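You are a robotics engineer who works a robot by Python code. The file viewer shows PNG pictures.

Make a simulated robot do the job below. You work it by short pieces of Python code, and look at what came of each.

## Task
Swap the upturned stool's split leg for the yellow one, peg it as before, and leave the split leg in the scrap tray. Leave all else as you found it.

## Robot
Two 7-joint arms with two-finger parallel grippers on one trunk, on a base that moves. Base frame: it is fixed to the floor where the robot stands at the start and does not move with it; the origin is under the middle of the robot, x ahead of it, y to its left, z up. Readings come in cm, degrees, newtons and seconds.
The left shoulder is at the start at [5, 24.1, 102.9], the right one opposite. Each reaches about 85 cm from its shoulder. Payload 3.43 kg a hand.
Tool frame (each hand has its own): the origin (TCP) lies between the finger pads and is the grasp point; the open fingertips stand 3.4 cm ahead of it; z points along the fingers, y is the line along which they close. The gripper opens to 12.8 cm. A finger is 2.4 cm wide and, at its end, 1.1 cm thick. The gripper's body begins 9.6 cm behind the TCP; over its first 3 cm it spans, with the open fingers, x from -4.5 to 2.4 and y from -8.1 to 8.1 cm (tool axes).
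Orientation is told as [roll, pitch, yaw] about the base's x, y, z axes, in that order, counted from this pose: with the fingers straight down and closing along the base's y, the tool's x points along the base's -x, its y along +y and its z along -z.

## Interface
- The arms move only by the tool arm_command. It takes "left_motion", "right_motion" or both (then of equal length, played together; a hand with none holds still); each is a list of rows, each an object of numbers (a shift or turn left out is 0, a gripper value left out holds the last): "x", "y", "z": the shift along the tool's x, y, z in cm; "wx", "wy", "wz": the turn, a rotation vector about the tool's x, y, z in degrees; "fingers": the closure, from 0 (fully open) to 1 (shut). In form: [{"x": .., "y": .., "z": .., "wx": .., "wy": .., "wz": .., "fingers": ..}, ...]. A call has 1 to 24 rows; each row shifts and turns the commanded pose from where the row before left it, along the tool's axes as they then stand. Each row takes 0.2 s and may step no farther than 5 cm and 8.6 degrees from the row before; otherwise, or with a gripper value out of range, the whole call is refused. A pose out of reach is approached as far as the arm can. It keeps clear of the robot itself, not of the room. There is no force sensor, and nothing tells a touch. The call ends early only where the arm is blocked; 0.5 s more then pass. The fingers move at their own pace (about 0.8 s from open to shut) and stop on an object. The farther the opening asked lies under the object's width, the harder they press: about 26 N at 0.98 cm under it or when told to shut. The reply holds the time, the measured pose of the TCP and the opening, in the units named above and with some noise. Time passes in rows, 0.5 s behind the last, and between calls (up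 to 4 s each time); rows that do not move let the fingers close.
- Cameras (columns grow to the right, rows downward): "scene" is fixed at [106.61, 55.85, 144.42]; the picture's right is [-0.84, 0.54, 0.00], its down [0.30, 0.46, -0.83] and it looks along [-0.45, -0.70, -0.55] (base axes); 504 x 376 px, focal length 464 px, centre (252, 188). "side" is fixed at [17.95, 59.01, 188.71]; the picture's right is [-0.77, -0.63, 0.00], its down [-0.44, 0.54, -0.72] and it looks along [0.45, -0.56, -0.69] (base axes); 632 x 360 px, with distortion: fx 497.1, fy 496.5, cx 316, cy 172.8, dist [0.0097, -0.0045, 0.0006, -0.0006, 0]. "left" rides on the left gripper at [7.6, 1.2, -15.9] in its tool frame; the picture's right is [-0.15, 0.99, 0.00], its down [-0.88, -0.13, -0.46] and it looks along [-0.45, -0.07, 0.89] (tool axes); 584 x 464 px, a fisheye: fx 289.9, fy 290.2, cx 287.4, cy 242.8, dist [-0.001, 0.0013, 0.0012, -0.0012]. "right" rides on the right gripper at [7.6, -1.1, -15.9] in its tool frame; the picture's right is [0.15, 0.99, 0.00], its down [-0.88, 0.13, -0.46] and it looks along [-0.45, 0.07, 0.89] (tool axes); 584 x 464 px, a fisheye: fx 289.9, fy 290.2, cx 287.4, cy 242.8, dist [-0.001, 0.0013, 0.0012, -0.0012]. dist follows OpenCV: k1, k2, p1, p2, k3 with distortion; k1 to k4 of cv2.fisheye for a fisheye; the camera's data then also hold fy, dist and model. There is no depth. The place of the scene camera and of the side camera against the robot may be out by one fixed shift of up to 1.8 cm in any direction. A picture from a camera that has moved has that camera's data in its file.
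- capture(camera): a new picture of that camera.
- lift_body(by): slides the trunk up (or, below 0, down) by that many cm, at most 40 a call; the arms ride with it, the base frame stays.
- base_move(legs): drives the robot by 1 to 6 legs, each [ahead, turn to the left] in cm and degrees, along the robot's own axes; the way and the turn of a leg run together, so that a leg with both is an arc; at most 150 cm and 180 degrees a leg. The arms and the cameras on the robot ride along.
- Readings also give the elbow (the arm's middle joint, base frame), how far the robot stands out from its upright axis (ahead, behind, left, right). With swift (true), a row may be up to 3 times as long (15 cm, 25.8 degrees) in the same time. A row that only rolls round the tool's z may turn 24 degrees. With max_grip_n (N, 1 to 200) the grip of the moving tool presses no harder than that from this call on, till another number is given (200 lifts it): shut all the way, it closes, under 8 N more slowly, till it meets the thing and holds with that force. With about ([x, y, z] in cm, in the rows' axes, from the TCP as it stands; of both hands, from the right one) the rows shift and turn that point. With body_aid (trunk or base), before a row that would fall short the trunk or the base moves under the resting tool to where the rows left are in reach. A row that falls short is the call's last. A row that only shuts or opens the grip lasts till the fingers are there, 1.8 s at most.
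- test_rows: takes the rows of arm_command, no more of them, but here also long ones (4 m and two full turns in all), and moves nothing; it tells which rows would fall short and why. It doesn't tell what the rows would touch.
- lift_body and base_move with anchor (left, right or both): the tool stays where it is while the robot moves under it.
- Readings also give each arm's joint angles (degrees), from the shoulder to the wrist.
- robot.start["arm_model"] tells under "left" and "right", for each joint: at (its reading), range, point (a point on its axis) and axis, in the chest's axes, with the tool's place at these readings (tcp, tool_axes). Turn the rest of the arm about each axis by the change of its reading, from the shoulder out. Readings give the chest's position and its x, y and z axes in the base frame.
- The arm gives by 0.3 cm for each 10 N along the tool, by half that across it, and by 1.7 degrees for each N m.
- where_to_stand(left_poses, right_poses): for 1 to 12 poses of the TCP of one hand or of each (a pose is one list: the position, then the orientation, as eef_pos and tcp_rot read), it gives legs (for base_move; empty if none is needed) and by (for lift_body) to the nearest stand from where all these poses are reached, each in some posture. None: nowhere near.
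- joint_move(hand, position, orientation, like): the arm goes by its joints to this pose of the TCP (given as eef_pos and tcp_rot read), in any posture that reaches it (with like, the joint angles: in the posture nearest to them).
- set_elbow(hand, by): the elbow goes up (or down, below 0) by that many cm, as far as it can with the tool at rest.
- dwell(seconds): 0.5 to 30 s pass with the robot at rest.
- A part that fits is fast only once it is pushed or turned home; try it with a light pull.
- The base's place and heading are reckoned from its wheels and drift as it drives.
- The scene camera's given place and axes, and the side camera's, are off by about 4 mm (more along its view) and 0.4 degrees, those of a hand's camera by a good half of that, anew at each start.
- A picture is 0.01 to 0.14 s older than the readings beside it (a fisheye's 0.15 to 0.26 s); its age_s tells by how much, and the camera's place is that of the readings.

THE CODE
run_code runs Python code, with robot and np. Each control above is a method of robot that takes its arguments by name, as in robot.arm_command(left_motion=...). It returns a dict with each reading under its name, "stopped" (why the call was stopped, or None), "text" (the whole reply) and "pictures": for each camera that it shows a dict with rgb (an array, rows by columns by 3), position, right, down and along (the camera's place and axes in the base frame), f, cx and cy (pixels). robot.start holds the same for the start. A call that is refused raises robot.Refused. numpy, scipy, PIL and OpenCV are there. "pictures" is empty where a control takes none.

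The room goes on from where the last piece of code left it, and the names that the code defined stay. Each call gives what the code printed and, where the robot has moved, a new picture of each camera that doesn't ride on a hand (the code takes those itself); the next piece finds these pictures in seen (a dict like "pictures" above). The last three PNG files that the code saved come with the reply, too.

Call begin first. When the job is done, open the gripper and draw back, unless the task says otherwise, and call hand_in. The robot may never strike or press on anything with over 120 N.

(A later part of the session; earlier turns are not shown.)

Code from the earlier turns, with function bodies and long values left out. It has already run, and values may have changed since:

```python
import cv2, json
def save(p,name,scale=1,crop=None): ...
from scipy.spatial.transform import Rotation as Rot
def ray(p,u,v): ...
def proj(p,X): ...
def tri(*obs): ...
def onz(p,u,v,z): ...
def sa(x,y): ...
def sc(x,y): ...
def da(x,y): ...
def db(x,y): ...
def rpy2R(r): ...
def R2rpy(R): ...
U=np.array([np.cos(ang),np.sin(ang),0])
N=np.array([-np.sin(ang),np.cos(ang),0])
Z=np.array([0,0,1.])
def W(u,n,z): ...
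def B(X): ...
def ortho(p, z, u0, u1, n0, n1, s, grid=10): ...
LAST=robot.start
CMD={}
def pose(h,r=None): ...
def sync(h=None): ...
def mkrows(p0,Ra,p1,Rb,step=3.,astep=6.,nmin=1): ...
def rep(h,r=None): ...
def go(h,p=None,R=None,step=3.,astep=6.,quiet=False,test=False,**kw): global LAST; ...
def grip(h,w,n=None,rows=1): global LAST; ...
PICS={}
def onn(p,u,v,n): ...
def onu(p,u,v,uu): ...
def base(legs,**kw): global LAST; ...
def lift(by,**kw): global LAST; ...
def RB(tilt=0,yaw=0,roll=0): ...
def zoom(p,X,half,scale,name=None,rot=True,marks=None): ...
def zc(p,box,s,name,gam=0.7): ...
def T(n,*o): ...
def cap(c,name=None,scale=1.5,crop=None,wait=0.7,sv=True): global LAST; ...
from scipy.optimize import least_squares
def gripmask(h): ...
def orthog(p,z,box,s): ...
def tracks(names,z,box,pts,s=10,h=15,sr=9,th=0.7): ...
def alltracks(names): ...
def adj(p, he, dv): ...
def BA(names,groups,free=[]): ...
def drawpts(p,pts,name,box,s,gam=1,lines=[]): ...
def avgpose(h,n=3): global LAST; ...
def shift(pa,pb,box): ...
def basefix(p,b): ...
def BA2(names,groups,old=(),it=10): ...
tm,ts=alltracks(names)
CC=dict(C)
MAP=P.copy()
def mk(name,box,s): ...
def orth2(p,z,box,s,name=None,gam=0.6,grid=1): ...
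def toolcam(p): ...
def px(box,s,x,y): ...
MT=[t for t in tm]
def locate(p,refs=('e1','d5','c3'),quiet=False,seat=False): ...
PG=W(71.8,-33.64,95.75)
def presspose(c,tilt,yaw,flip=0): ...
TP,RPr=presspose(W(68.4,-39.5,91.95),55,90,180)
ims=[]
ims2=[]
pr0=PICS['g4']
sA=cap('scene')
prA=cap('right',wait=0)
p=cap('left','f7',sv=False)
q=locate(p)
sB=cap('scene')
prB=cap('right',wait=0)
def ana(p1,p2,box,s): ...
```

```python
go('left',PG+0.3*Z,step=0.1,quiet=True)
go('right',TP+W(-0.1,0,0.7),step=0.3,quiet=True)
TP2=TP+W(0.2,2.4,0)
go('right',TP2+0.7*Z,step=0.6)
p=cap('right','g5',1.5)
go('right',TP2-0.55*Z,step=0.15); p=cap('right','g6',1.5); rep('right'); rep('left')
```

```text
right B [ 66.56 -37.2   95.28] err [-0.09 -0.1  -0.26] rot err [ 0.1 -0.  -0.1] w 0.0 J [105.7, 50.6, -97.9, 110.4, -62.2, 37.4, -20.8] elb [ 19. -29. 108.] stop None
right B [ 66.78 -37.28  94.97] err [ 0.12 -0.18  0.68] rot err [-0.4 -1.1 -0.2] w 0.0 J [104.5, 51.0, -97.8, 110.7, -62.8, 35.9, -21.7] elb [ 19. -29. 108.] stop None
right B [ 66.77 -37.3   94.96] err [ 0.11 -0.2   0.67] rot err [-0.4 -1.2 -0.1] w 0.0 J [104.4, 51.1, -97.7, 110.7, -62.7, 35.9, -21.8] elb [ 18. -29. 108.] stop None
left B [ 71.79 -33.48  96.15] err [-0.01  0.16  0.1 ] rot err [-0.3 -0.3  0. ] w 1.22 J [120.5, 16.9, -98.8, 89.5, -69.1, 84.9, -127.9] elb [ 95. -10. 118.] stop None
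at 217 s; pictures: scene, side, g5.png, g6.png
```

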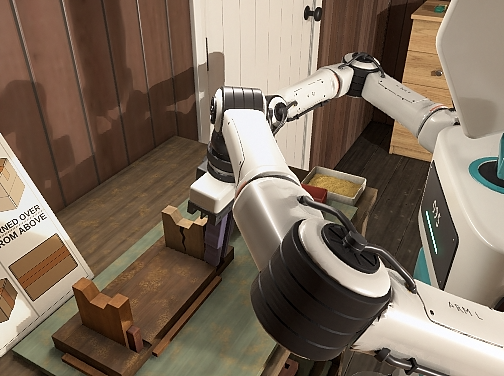

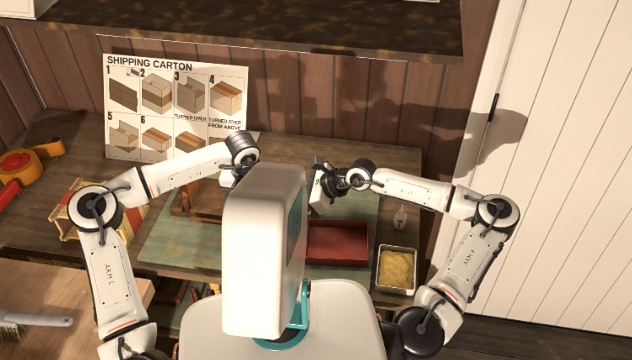

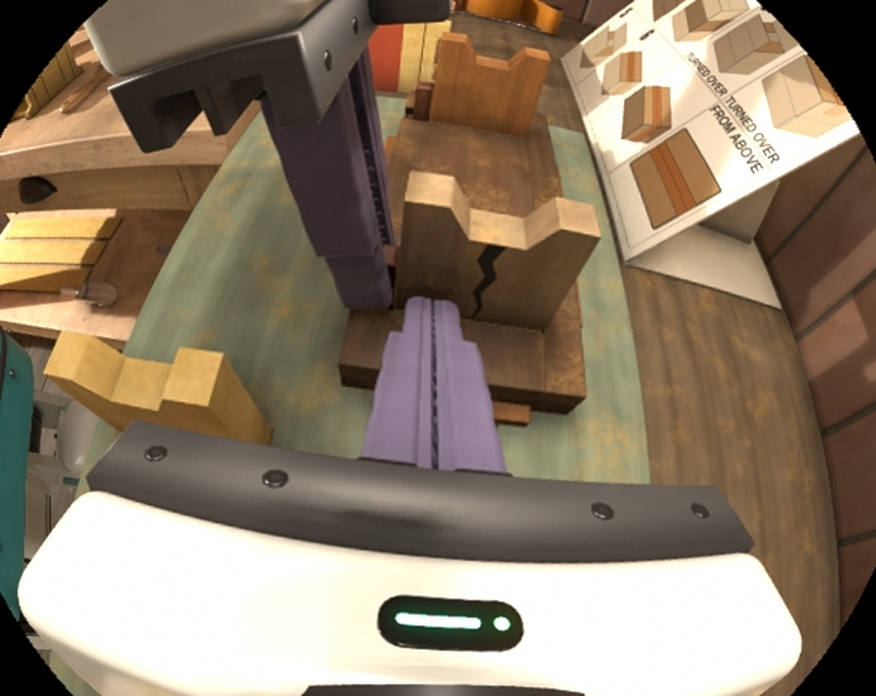

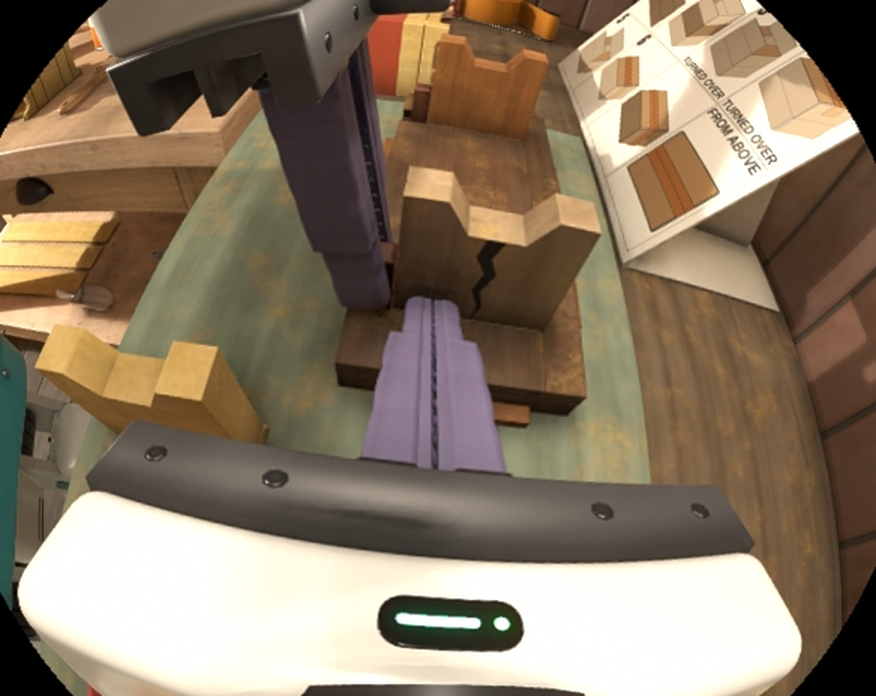

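```python
ims=[];ims2=[]
pr0=PICS['g6']
for dz in (0.7,1.0,1.4,1.8,2.3):
    go('left',PG+dz*Z,step=0.1,quiet=True); p=cap('left','f8',sv=False); rep('left'); q=locate(p)
    pr=cap('right',wait=0); sh=shift(pr0,pr,(275,110,395,190)); print('  right z',pose('right')[0][2],'leg vs hand',sh,'sign',shift(pr0,pr,(410,70,490,150)))
    ims.append(zc(p,(255,140,325,270),4,None,0.55)); ims2.append(zc(pr,(210,130,280,260),4,None,0.55))
    if q['vtcp'][0][2]-CMD['left'][0][2]<-0.6 or sh is None or np.linalg.norm(sh)>2.5: print('resists/tips'); break
save(np.vstack([np.hstack(ims),np.hstack(ims2)]),'a.png')
```

```text
left B [ 71.8  -33.51  96.17] err [-0.    0.13 -0.28] rot err [-0.  -0.1 -0.1] w 1.22 J [120.5, 16.8, -98.7, 89.2, -68.9, 85.2, -128.1] elb [ 94. -10. 118.] stop None
n 55 med 0.1 visTCP [ 71.78 -33.57  96.13] vs read [-0.02 -0.06 -0.04] vs cmd [-0.02  0.07 -0.32] rot vs cmd [ 0.05 -0.25  0.04]
  right z 94.96 leg vs hand [0.08 0.33] sign [-0.28  0.37]
left B [ 71.75 -33.54  97.13] err [-0.05  0.1   0.38] rot err [-0.  -0.1  0. ] w 1.22 J [121.1, 16.7, -98.0, 88.4, -68.2, 86.1, -128.6] elb [ 94. -10. 118.] stop None
n 58 med 0.09 visTCP [ 71.71 -33.43  97.04] vs read [-0.05  0.12 -0.09] vs cmd [-0.09  0.21  0.29] rot vs cmd [-0.08 -0.13  0.01]
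  right z 94.98 leg vs hand [1.21 0.21] sign [0.08 0.45]
left B [ 71.7  -33.39  97.45] err [-0.1   0.25  0.3 ] rot err [-0.  -0.1 -0.2] w 1.22 J [121.4, 16.7, -97.8, 88.1, -68.0, 86.6, -128.7] elb [ 94.  -9. 118.] stop None
n 58 med 0.11 visTCP [ 71.74 -33.39  97.47] vs read [0.04 0.   0.02] vs cmd [-0.06  0.25  0.32] rot vs cmd [-0.06 -0.12 -0.02]
  right z 94.98 leg vs hand [1.22 0.2 ] sign [0.16 0.4 ]
left B [ 71.68 -33.24  97.92] err [-0.12  0.4   0.37] rot err [ 0.1 -0.2  0.1] w 1.22 J [121.6, 16.6, -97.5, 87.7, -67.7, 87.0, -128.9] elb [ 94.  -9. 119.] stop None
n 58 med 0.07 visTCP [ 71.73 -33.38  97.87] vs read [ 0.05 -0.14 -0.05] vs cmd [-0.07  0.26  0.32] rot vs cmd [-0.06 -0.14  0.01]
  right z 94.98 leg vs hand [1.3 0.2] sign [0.18 0.41]
left B [ 71.68 -33.34  98.34] err [-0.12  0.3   0.29] rot err [-0.2 -0.1  0.1] w 1.22 J [122.3, 16.4, -98.0, 87.3, -67.0, 86.9, -129.3] elb [ 94.  -9. 119.] stop None
n 58 med 0.08 visTCP [ 71.73 -33.39  98.35] vs read [ 0.05 -0.05  0.01] vs cmd [-0.07  0.25  0.3 ] rot vs cmd [-0.08 -0.08 -0.03]
  right z 94.98 leg vs hand [1.31 0.25] sign [0.24 0.46]
at 226 s; pictures: scene, side, a.png
```

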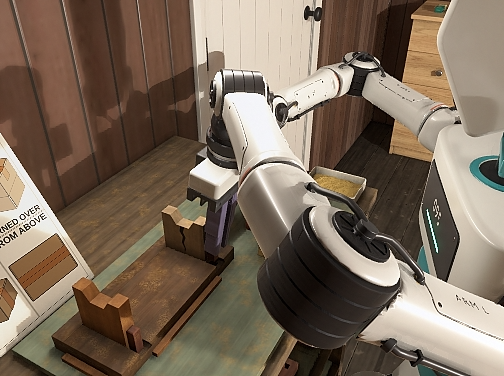

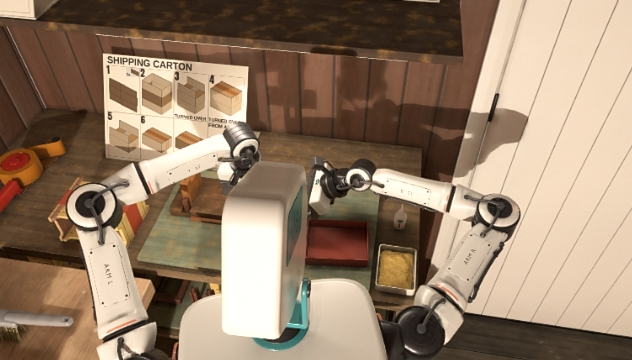

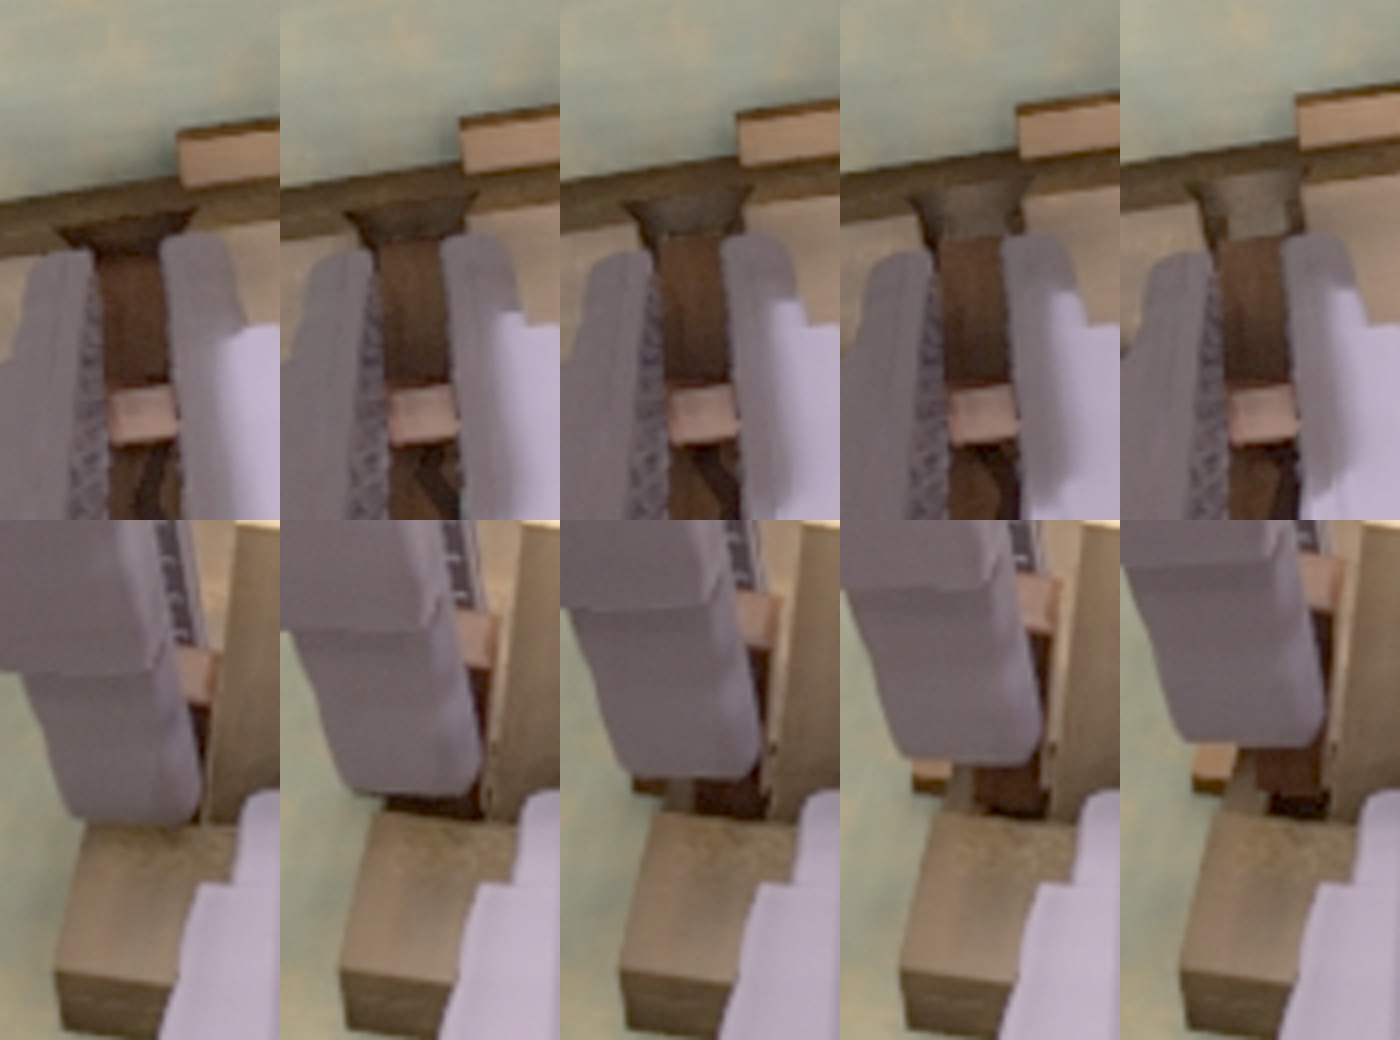

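```python
CC['f8']=q
go('left',PG+W(0,1.5,4.5),step=0.5)
go('right',TP2+W(-0.3,0,1.5),step=0.3)
p=cap('left','f9',sv=False); CC['f9']=locate(p)
pr=cap('right','g7',sv=False); CC['g7']=locate(pr)
zc(p,(240,120,340,270),7,'a.png',0.55)
zc(pr,(190,100,310,250),7,'b.png',0.55);
```

```text
left B [ 71.66 -32.09 100.47] err [-0.14  0.05  0.22] rot err [-0.1 -0.1  0.1] w 1.22 J [124.3, 17.4, -96.3, 88.1, -65.4, 89.2, -128.8] elb [ 94.  -8. 120.] stop None
right B [ 66.3  -37.24  96.12] err [-0.06 -0.14 -0.22] rot err [ 0.1 -0.2 -0. ] w 0.0 J [105.8, 50.9, -97.0, 110.2, -61.9, 38.6, -20.8] elb [ 19. -28. 108.] stop None
n 59 med 0.07 visTCP [ 71.86 -32.2  100.37] vs read [ 0.01 -0.01 -0.09] vs cmd [ 0.06 -0.06  0.12] rot vs cmd [-0.02 -0.09 -0.01]
few matches 3
at 231 s; pictures: scene, side, a.png, b.png
```

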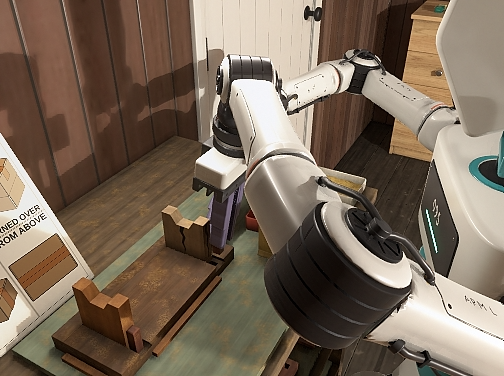

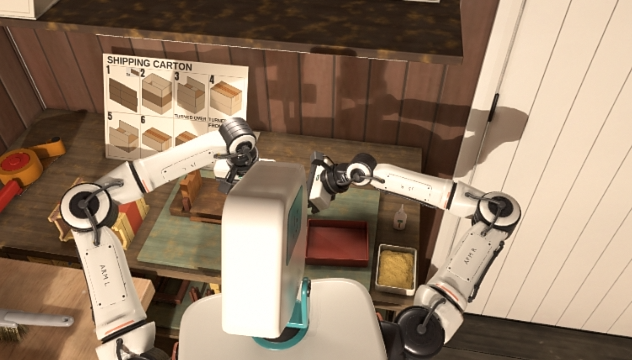

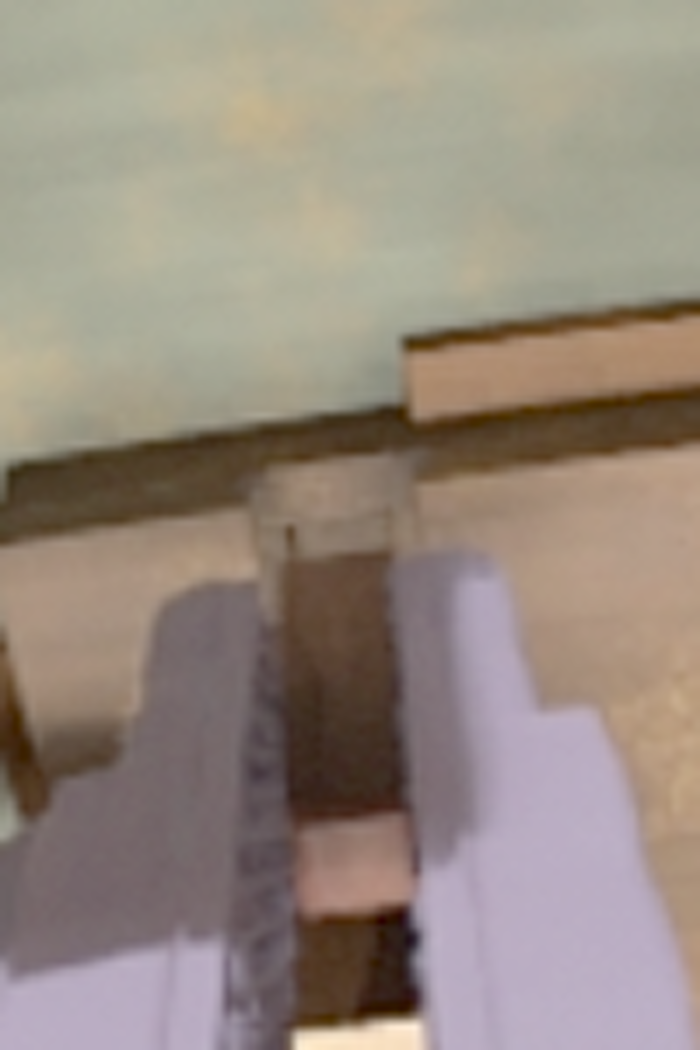

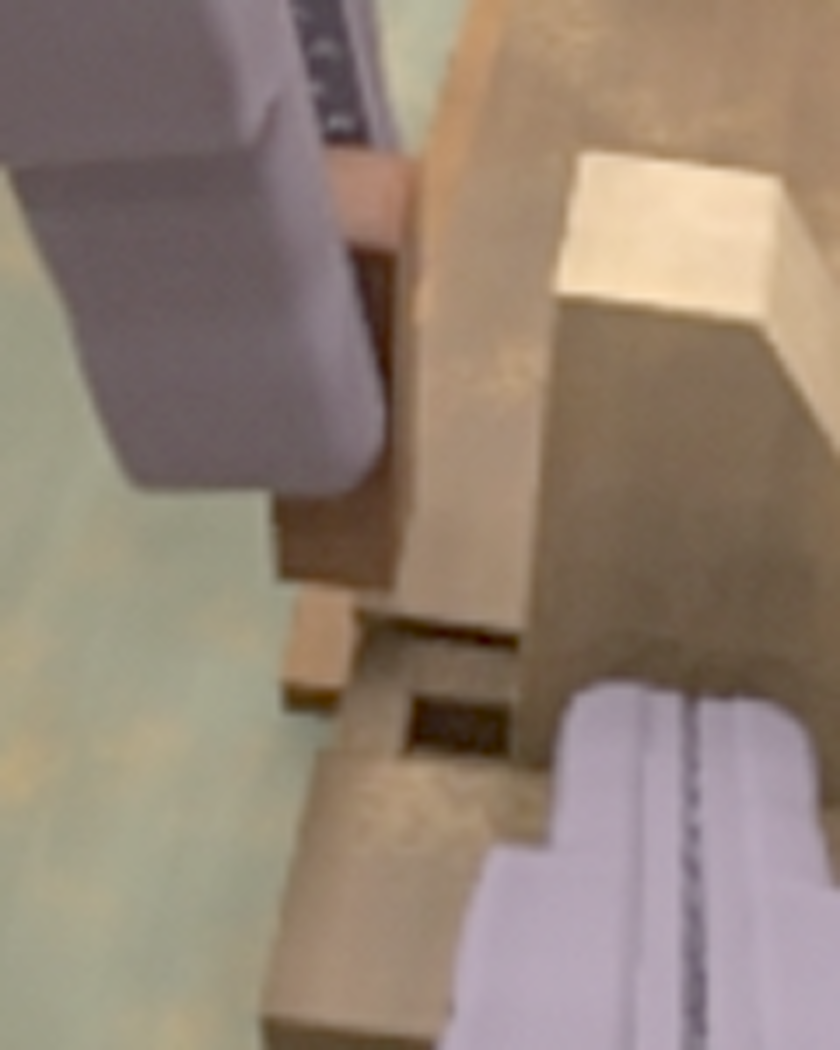

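```python
go('left',W(73,-28,105),step=1.5)
go('left',W(93,-22,107),step=2.5)
go('right',TP2+W(-8,-2,6),step=1.5,quiet=True)
Rm=RB(50,60)
go('right',W(52,-40,106),Rm@Rot.from_euler('z',180,degrees=True).as_matrix(),quiet=True)
go('right',None,Rm@Rot.from_euler('z',90,degrees=True).as_matrix(),astep=8,quiet=True)
go('right',None,Rm,astep=8)
go('right',W(62,-36,107),RB(20,15))
grip('right',4.5,n=200,rows=3)
RL=RB(15,-0.5)
go('right',W(71.73,-37,105),RL)
p=cap('right','h0',2); CC['h0']=locate(p)
A=orth2(CC['d5'],91.95,(65,97,-48,-31),36); Bq=orth2(CC['h0'],91.95,(65,97,-48,-31),36)
save(np.vstack([A,Bq]),'a.png')
```

```text
left B [ 72.92 -27.9  105.11] err [-0.08  0.1   0.11] rot err [-0.  -0.1 -0.1] w 1.22 J [130.3, 22.0, -93.3, 91.8, -60.1, 94.3, -127.6] elb [ 96.  -5. 122.] stop None
left B [ 93.02 -21.92 107.12] err [0.02 0.08 0.12] rot err [-0.  -0.1 -0.1] w 1.22 J [131.7, 51.7, -93.3, 96.7, -64.7, 106.7, -149.5] elb [106.   6. 117.] stop None
right B [ 52.1  -40.12 105.9 ] err [ 0.1  -0.12 -0.1 ] rot err [ 0.1  0.2 -0.1] w 0.0 J [117.4, 68.8, -84.0, 119.1, -76.7, 63.4, -165.2] elb [ 10. -22. 109.] stop None
right B [ 62.16 -36.04 106.85] err [ 0.16 -0.04 -0.15] rot err [-0.1  0.1  0.2] w 0.0 J [131.7, 22.8, -94.3, 91.5, -70.5, 94.8, -108.5] elb [ 31. -26. 122.] stop None
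right B [ 62.16 -36.03 106.85] err [ 0.16 -0.03 -0.15] rot err [-0.2  0.  -0. ] w 4.47 J [131.6, 22.9, -94.3, 91.5, -70.5, 94.8, -108.4] elb [ 31. -26. 122.] stop None
right B [ 71.89 -37.23 104.89] err [ 0.16 -0.23 -0.11] rot err [ 0.3  0.4 -0.2] w 4.47 J [126.4, 0.2, -97.4, 62.8, -69.1, 98.4, -100.0] elb [ 43. -25. 121.] stop None
n 71 med 0.07 visTCP [ 71.84 -37.18 104.92] vs read [-0.05 -0.06  0.03] vs cmd [ 0.11 -0.18 -0.08] rot vs cmd [-0.29  0.14 -0.05]
at 250 s; pictures: scene, side, h0.png, a.png
```

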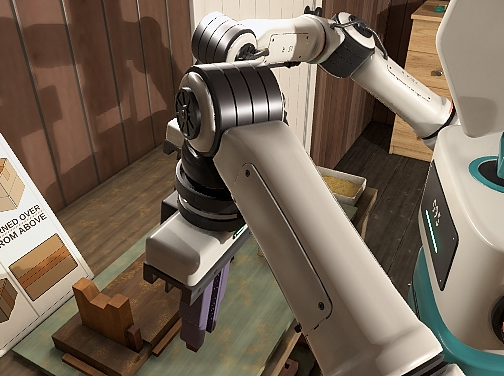

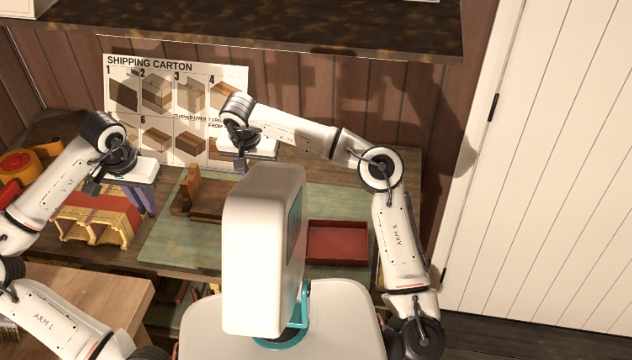

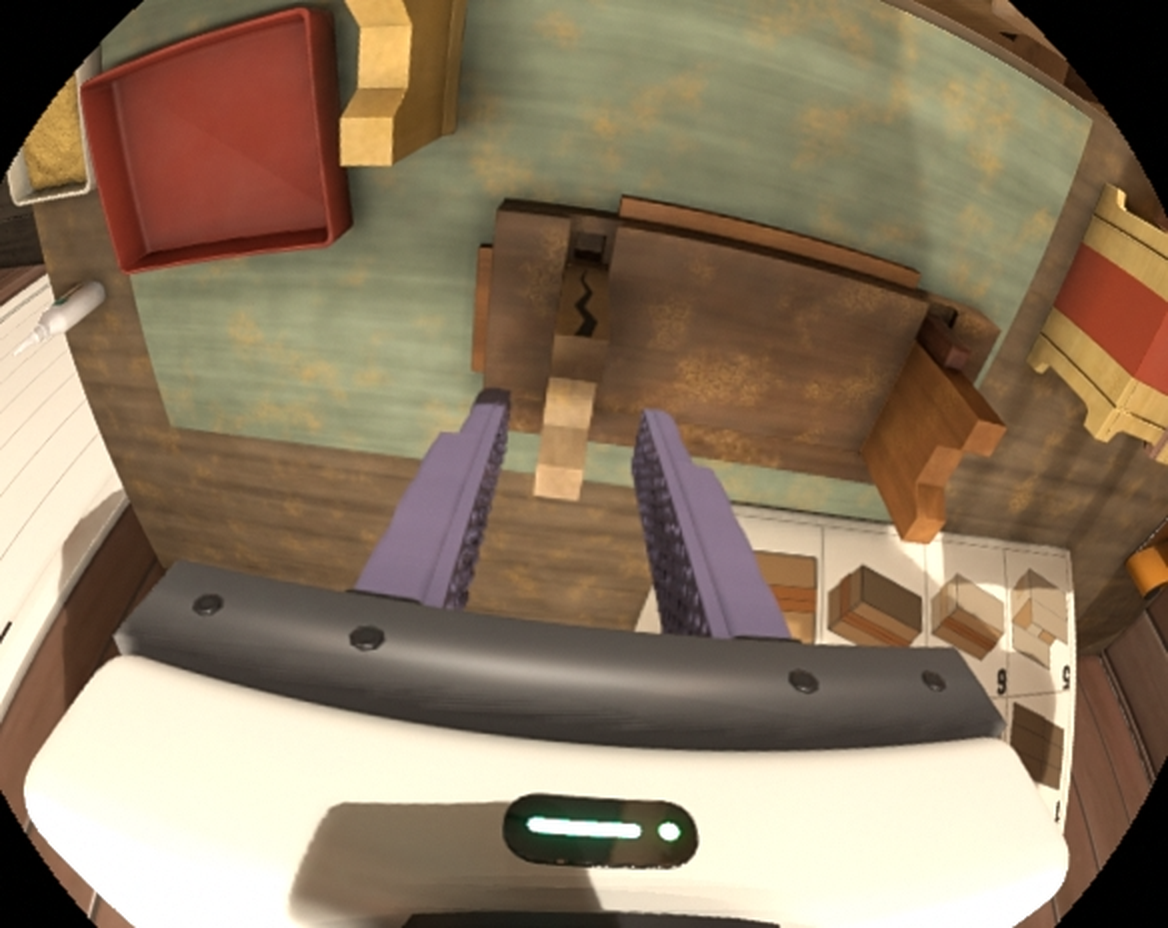

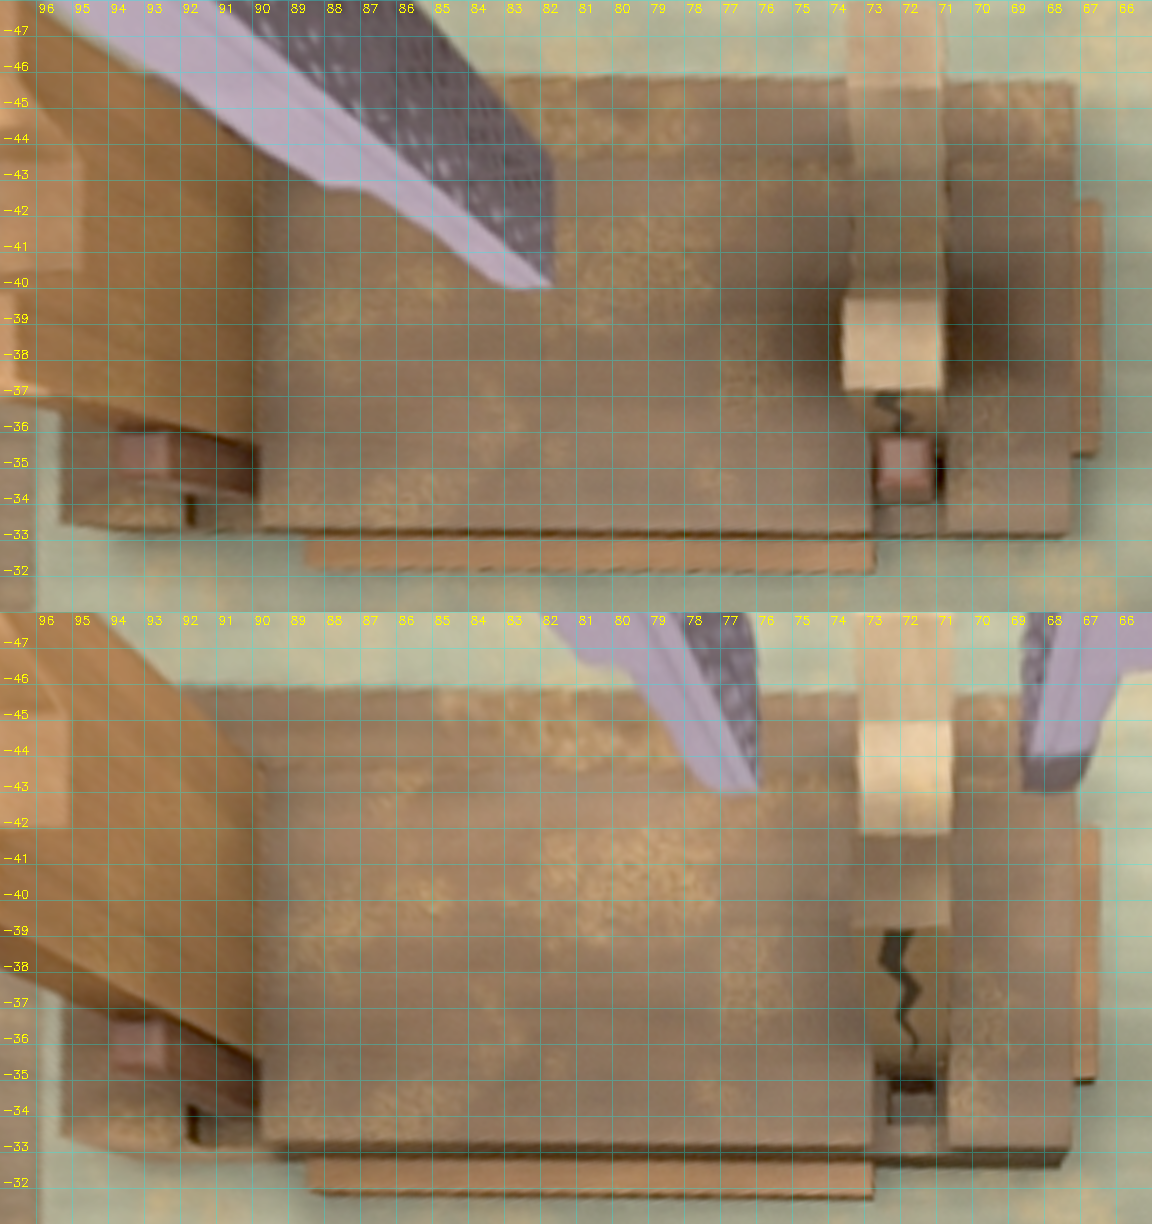

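```python
def seatshift(q,quiet=False):
    box=(40,100,-55,-15); s=10;h=12;sr=6; z=91.98
    g,m=orthog(q,z,box,s); D=[]
    if not hasattr(seatshift,'R'): seatshift.R={k:orthog(CC[k],z,box,s) for k in('e4','d3','d2','e2','c4','e3','d4')}
    for X,t in zip(MAP[len(MT):],ts):
        u,n,_=B(X); x=int(round((box[1]-u)*s)); y=int(round((n-box[2])*s))
        win=g[y-h-sr:y+h+sr+1,x-h-sr:x+h+sr+1]; ds=[]
        for k,(gr,mr) in seatshift.R.items():
            if k not in dict(t[1]): continue
            r=cv2.matchTemplate(win,gr[y-h:y+h+1,x-h:x+h+1],cv2.TM_CCOEFF_NORMED); j,i=np.unravel_index(r.argmax(),r.shape)
            if r[j,i]<0.75 or not(0<i<2*sr and 0<j<2*sr): continue
            cx=r[j,i-1]-2*r[j,i]+r[j,i+1]; cy=r[j-1,i]-2*r[j,i]+r[j+1,i]
            if min(-cx,-cy)<0.012: continue
            ds.append((-(i-sr+0.5*(r[j,i-1]-r[j,i+1])/cx)/s,(j-sr+0.5*(r[j-1,i]-r[j+1,i])/cy)/s))
        if ds: D.append((u-71.77,n+33.27,*np.median(ds,0)))
    D=np.array(D)
    if len(D)<5: print('seat: few'); return None
    sol=least_squares(lambda v:np.r_[v[0]-np.radians(v[2])*D[:,1]-D[:,2],v[1]+np.radians(v[2])*D[:,0]-D[:,3]]/0.02,[0,0,0],loss='soft_l1')
    if not quiet: print('seat shift at mouth du,dn,dyaw',sol.x.round(3),'n',len(D),'med',np.median(np.abs(sol.fun)*.02).round(3))
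    return sol.x
for k in('e1','d5','f2','f5','f7','f8','f9','h0'): print(k,end=' '); seatshift(CC[k])
LG=W(71.70,-38.9,96.3)
go('right',LG+4*Z,RL,step=1.5,quiet=True)
go('right',LG,RL,step=0.8)
p=cap('right','h1',sv=False); CC['h1']=locate(p); seatshift(CC['h1'])
zc(p,(210,110,380,320),5,'a.png',0.6);
```

```text
e1 seat shift at mouth du,dn,dyaw [ 0.008 -0.004  0.033] n 26 med 0.013
d5 seat shift at mouth du,dn,dyaw [-0.005 -0.001  0.026] n 29 med 0.012
f2 seat shift at mouth du,dn,dyaw [ 0.022 -0.037  0.085] n 38 med 0.009
f5 seat shift at mouth du,dn,dyaw [-0.008  0.01  -0.002] n 39 med 0.009
f7 seat shift at mouth du,dn,dyaw [-0.027  0.015  0.033] n 39 med 0.008
f8 seat shift at mouth du,dn,dyaw [-0.029  0.02   0.011] n 39 med 0.007
f9 seat shift at mouth du,dn,dyaw [-0.025  0.018 -0.003] n 39 med 0.01
h0 seat shift at mouth du,dn,dyaw [-0.036  0.044 -0.015] n 40 med 0.013
right B [ 71.86 -38.99  96.1 ] err [ 0.16 -0.09 -0.2 ] rot err [-0.1  0.2 -0.2] w 4.47 J [119.5, 3.2, -102.4, 72.1, -73.9, 88.7, -95.4] elb [ 42. -28. 118.] stop None
n 42 med 0.08 visTCP [ 71.85 -39.03  96.1 ] vs read [-0.01 -0.05  0.01] vs cmd [ 0.15 -0.13 -0.2 ] rot vs cmd [-0.13  0.2  -0.03]
seat shift at mouth du,dn,dyaw [-0.009  0.06  -0.117] n 33 med 0.009
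at 253 s; pictures: scene, side, a.png
```

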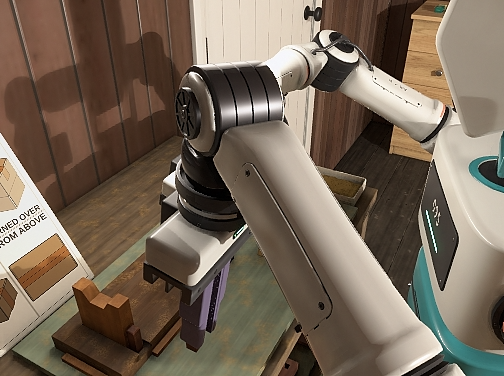

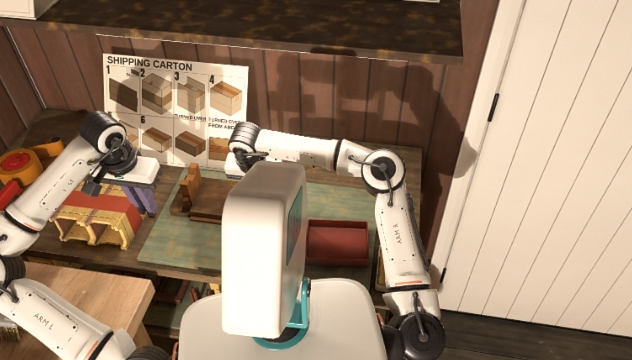

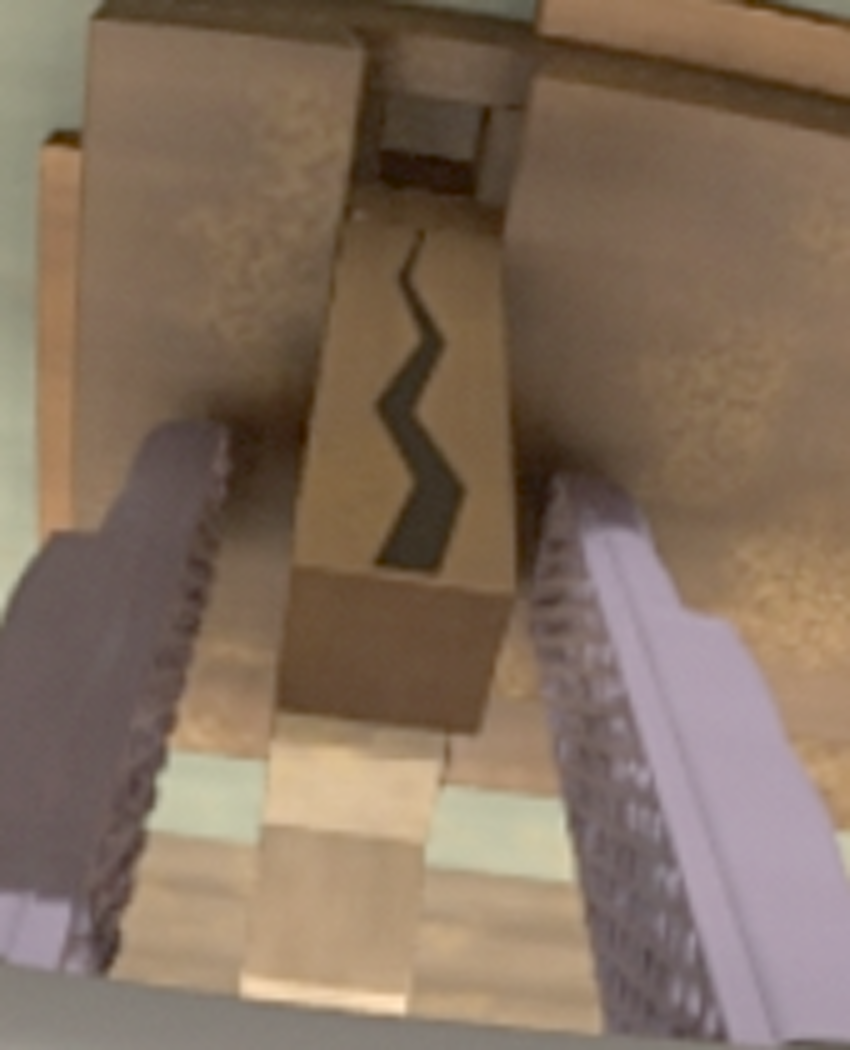

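```python
def servo(h,p,R,it=3,tol=0.04,gain=0.9,name='sv',mask=(1,1,1)):
    for i in range(it+1):
        pic=cap(h,name,sv=False); q=locate(pic,quiet=True); CC[name]=q
        pt,Rt=q['vtcp']; e=p-pt; er=Rot.from_matrix(R@Rt.T).as_rotvec(degrees=True); eb=np.array([e@U,e@N,e[2]])*mask
        print(' servo',B(pt),'err',B(-e),'rot',B(-er))
        if (np.abs(eb).max()<tol and np.abs(er).max()<0.15) or i==it: break
        go(h,CMD[h][0]+gain*W(*eb),Rot.from_rotvec(0.8*er,degrees=True).as_matrix()@CMD[h][1],quiet=True)
    return q
q=servo('right',W(71.70,-39.0,96.2),RL,name='h2')
grip('right',0,n=7,rows=8)
grip('right',0,n=200,rows=2)
p=cap('right','h3',sv=False); CC['h3']=locate(p); seatshift(CC['h3'])
print('leg shift',shift(PICS['h2'],p,(275,160,305,235)))
zc(p,(210,110,380,320),5,'a.png',0.6);
```

```text
servo [ 71.85 -39.03  96.1 ] err [ 0.15 -0.03 -0.1 ] rot [-0.12  0.21 -0.04]
 servo [ 71.71 -39.    96.21] err [0.01 0.   0.01] rot [-0.11  0.2  -0.04]
 servo [ 71.69 -39.    96.22] err [-0.01  0.    0.02] rot [ 0.12 -0.24 -0.03]
 servo [ 71.68 -39.    96.22] err [-0.02 -0.    0.02] rot [ 0.07 -0.26 -0.05]
right B [ 71.7  -38.99  96.24] err [ 0.14 -0.11 -0.12] rot err [-0.2  0.3 -0.2] w 2.0 J [119.7, 3.5, -102.3, 72.4, -73.9, 88.8, -95.4] elb [ 42. -28. 118.] stop None
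right B [ 71.7  -38.99  96.24] err [ 0.14 -0.11 -0.12] rot err [-0.2  0.3 -0.2] w 1.99 J [119.7, 3.5, -102.3, 72.4, -73.9, 88.8, -95.4] elb [ 42. -28. 118.] stop None
n 41 med 0.11 visTCP [ 71.7  -39.    96.22] vs read [-0.   -0.01 -0.02] vs cmd [ 0.14 -0.13 -0.14] rot vs cmd [-0.29  0.3  -0.17]
seat shift at mouth du,dn,dyaw [-0.015  0.048 -0.089] n 37 med 0.008
leg shift [-0.76  0.02]
at 262 s; pictures: scene, side, a.png
```

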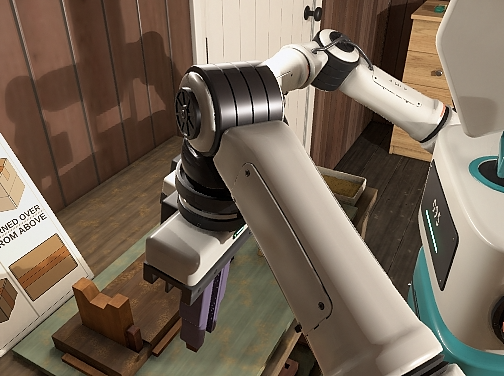

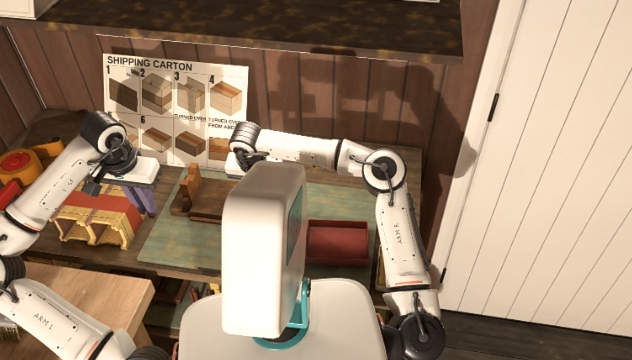

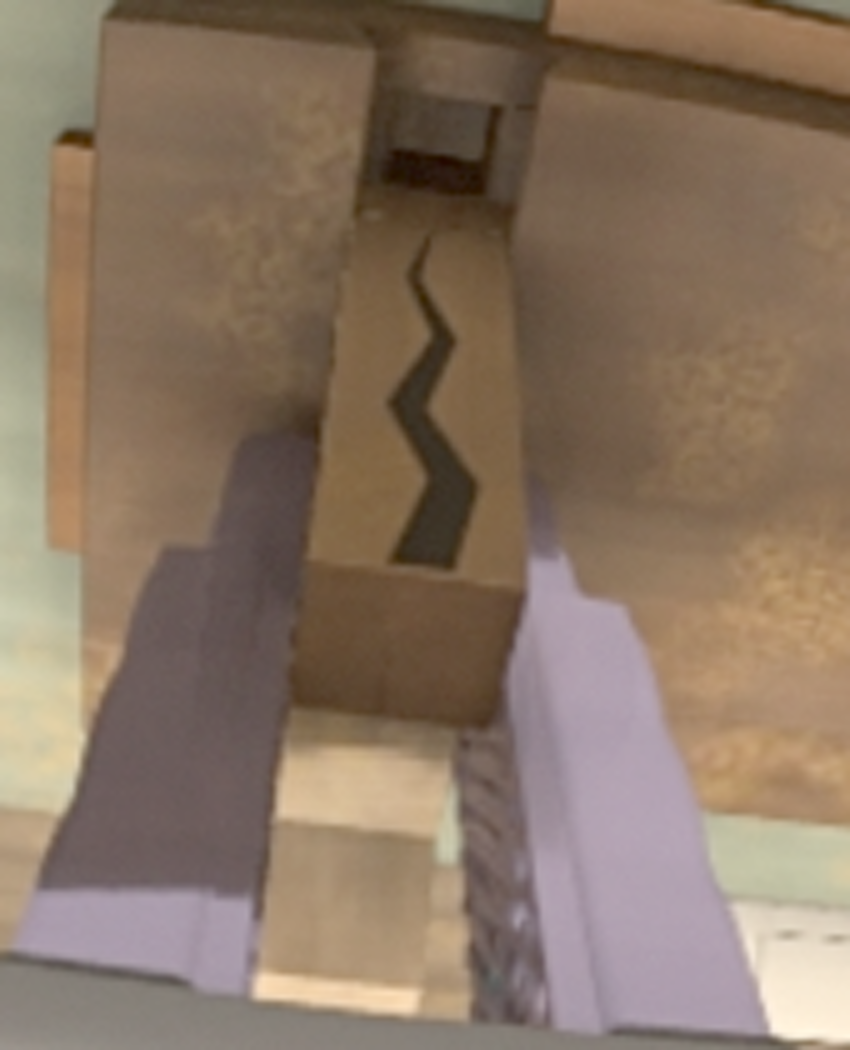

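```python
Dg=N*np.cos(np.radians(.5))+U*np.sin(np.radians(.5))
C0=CMD['right'][0].copy(); RC0=CMD['right'][1].copy(); V0=CC['h3']['vtcp'][0].copy()
LOG=[]
def slide(d,dz=0.06,step=0.15,name='h4'):
    go('right',C0+d*Dg+dz*Z,step=step,quiet=True)
    p=cap('right',name,sv=False); q=locate(p,quiet=True); CC[name]=q; s=seatshift(q,True)
    e=q['vtcp'][0]-(V0+d*Dg+dz*Z); er=Rot.from_matrix(q['vtcp'][1]@RL.T).as_rotvec(degrees=True)
    print(d,'vis',B(q['vtcp'][0]),'dev',B(e),'rot',B(er),'seat',None if s is None else s.round(2),'leg in hand',shift(PICS['h3'],p,(275,160,305,235)),LAST['right_grip_width'])
    LOG.append((d,q)); return e,s
for d in (0.3,0.7,1.5):
    e,s=slide(d)
    if np.linalg.norm(e)>0.35 or s is None or np.abs(s[:2]).max()>0.25: break
zc(PICS['h4'],(210,110,380,320),5,'a.png',0.6);
```

```text
0.3 vis [ 71.72 -38.77  96.27] dev [ 0.02 -0.06 -0.01] rot [-0.1   0.16 -0.06] seat [-0.03  0.04 -0.07] leg in hand [-0.02 -0.01] 1.98
0.7 vis [ 71.71 -38.43  96.29] dev [ 0.   -0.12  0.  ] rot [-0.25 -0.06 -0.01] seat [-0.02  0.03  0.02] leg in hand [-0.   -0.02] 1.98
1.5 vis [ 71.7  -37.62  96.26] dev [-0.02 -0.11 -0.03] rot [-0.28 -0.07 -0.  ] seat [-0.03  0.01  0.07] leg in hand [ 0.   -0.02] 1.98
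at 268 s; pictures: scene, side, a.png
```

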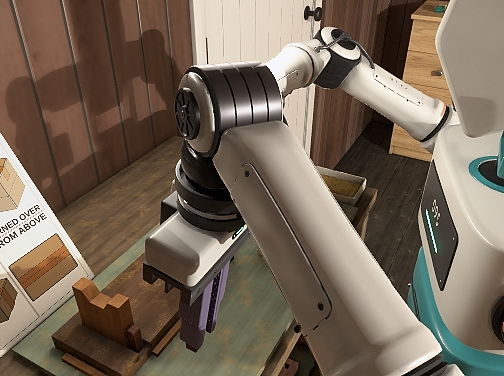

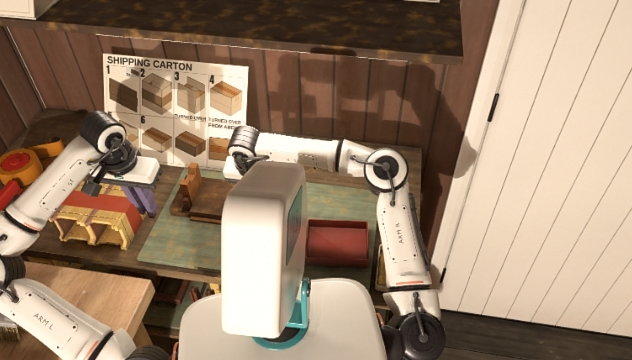

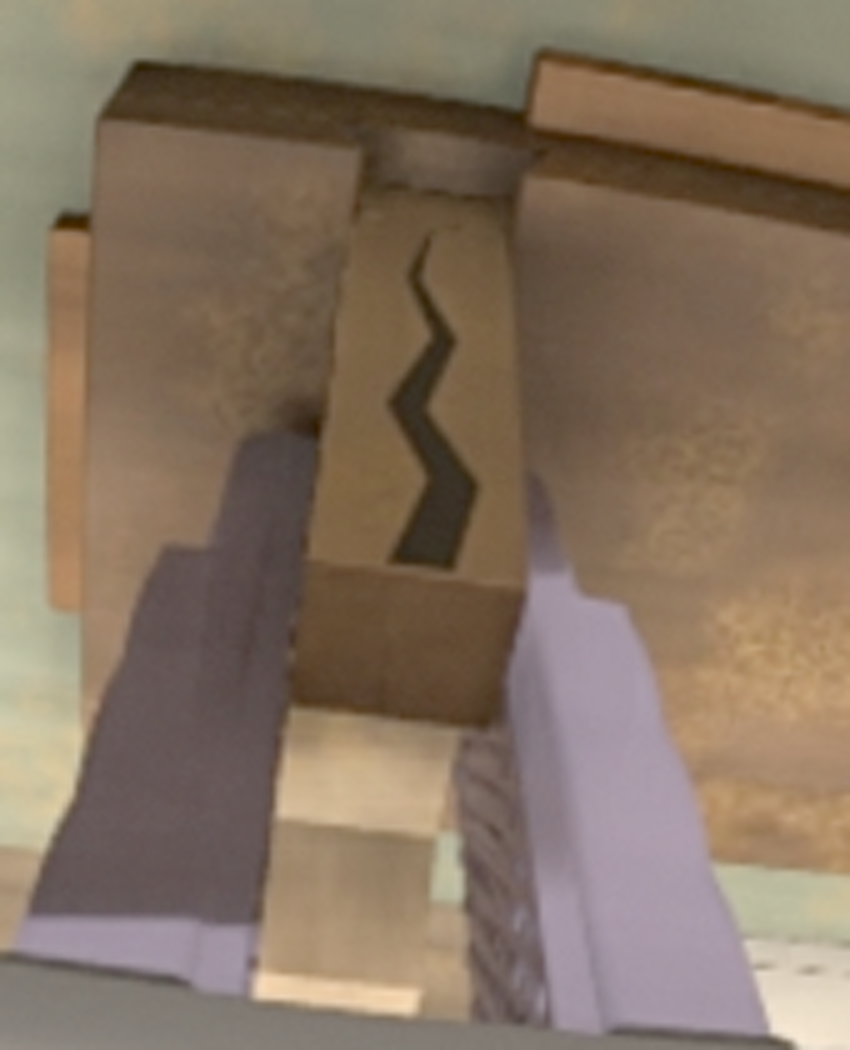

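```python
for d in (3,5,7,9,10,11.5):
    e,s=slide(d,step=0.25)
    if np.linalg.norm(e)>0.35 or (s is not None and np.abs(s[:2]).max()>0.25): break
save(PICS['h4'],'a.png',2)
p=cap('left','f10',2)
```

```text
3 vis [ 71.71 -36.15  96.22] dev [-0.02 -0.14 -0.06] rot [-0.04  0.11 -0.01] seat [-0.04  0.02  0.01] leg in hand [ 0.01 -0.09] 1.98
5 vis [ 71.73 -34.17  96.2 ] dev [-0.02 -0.17 -0.09] rot [-0.26  0.01  0.01] seat [-0.03 -0.    0.06] leg in hand [-0.03 -0.1 ] 1.98
7 vis [ 71.76 -32.27  96.2 ] dev [-0.   -0.26 -0.08] rot [-0.2   0.08  0.06] seat [-0.03 -0.    0.13] leg in hand [ 0.04 -0.15] 1.98
9 vis [ 71.79 -30.17  96.21] dev [ 0.   -0.17 -0.08] rot [-0.45  0.08  0.06] seat [ 0.   -0.04  0.14] leg in hand [ 0.04 -0.14] 1.98
10 vis [ 71.76 -29.35  96.19] dev [-0.03 -0.34 -0.1 ] rot [-0.29  0.    0.28] seat [-0.04 -0.05  0.25] leg in hand [ 0.05 -0.11] 1.98
at 280 s; pictures: scene, side, a.png, f10.png
```

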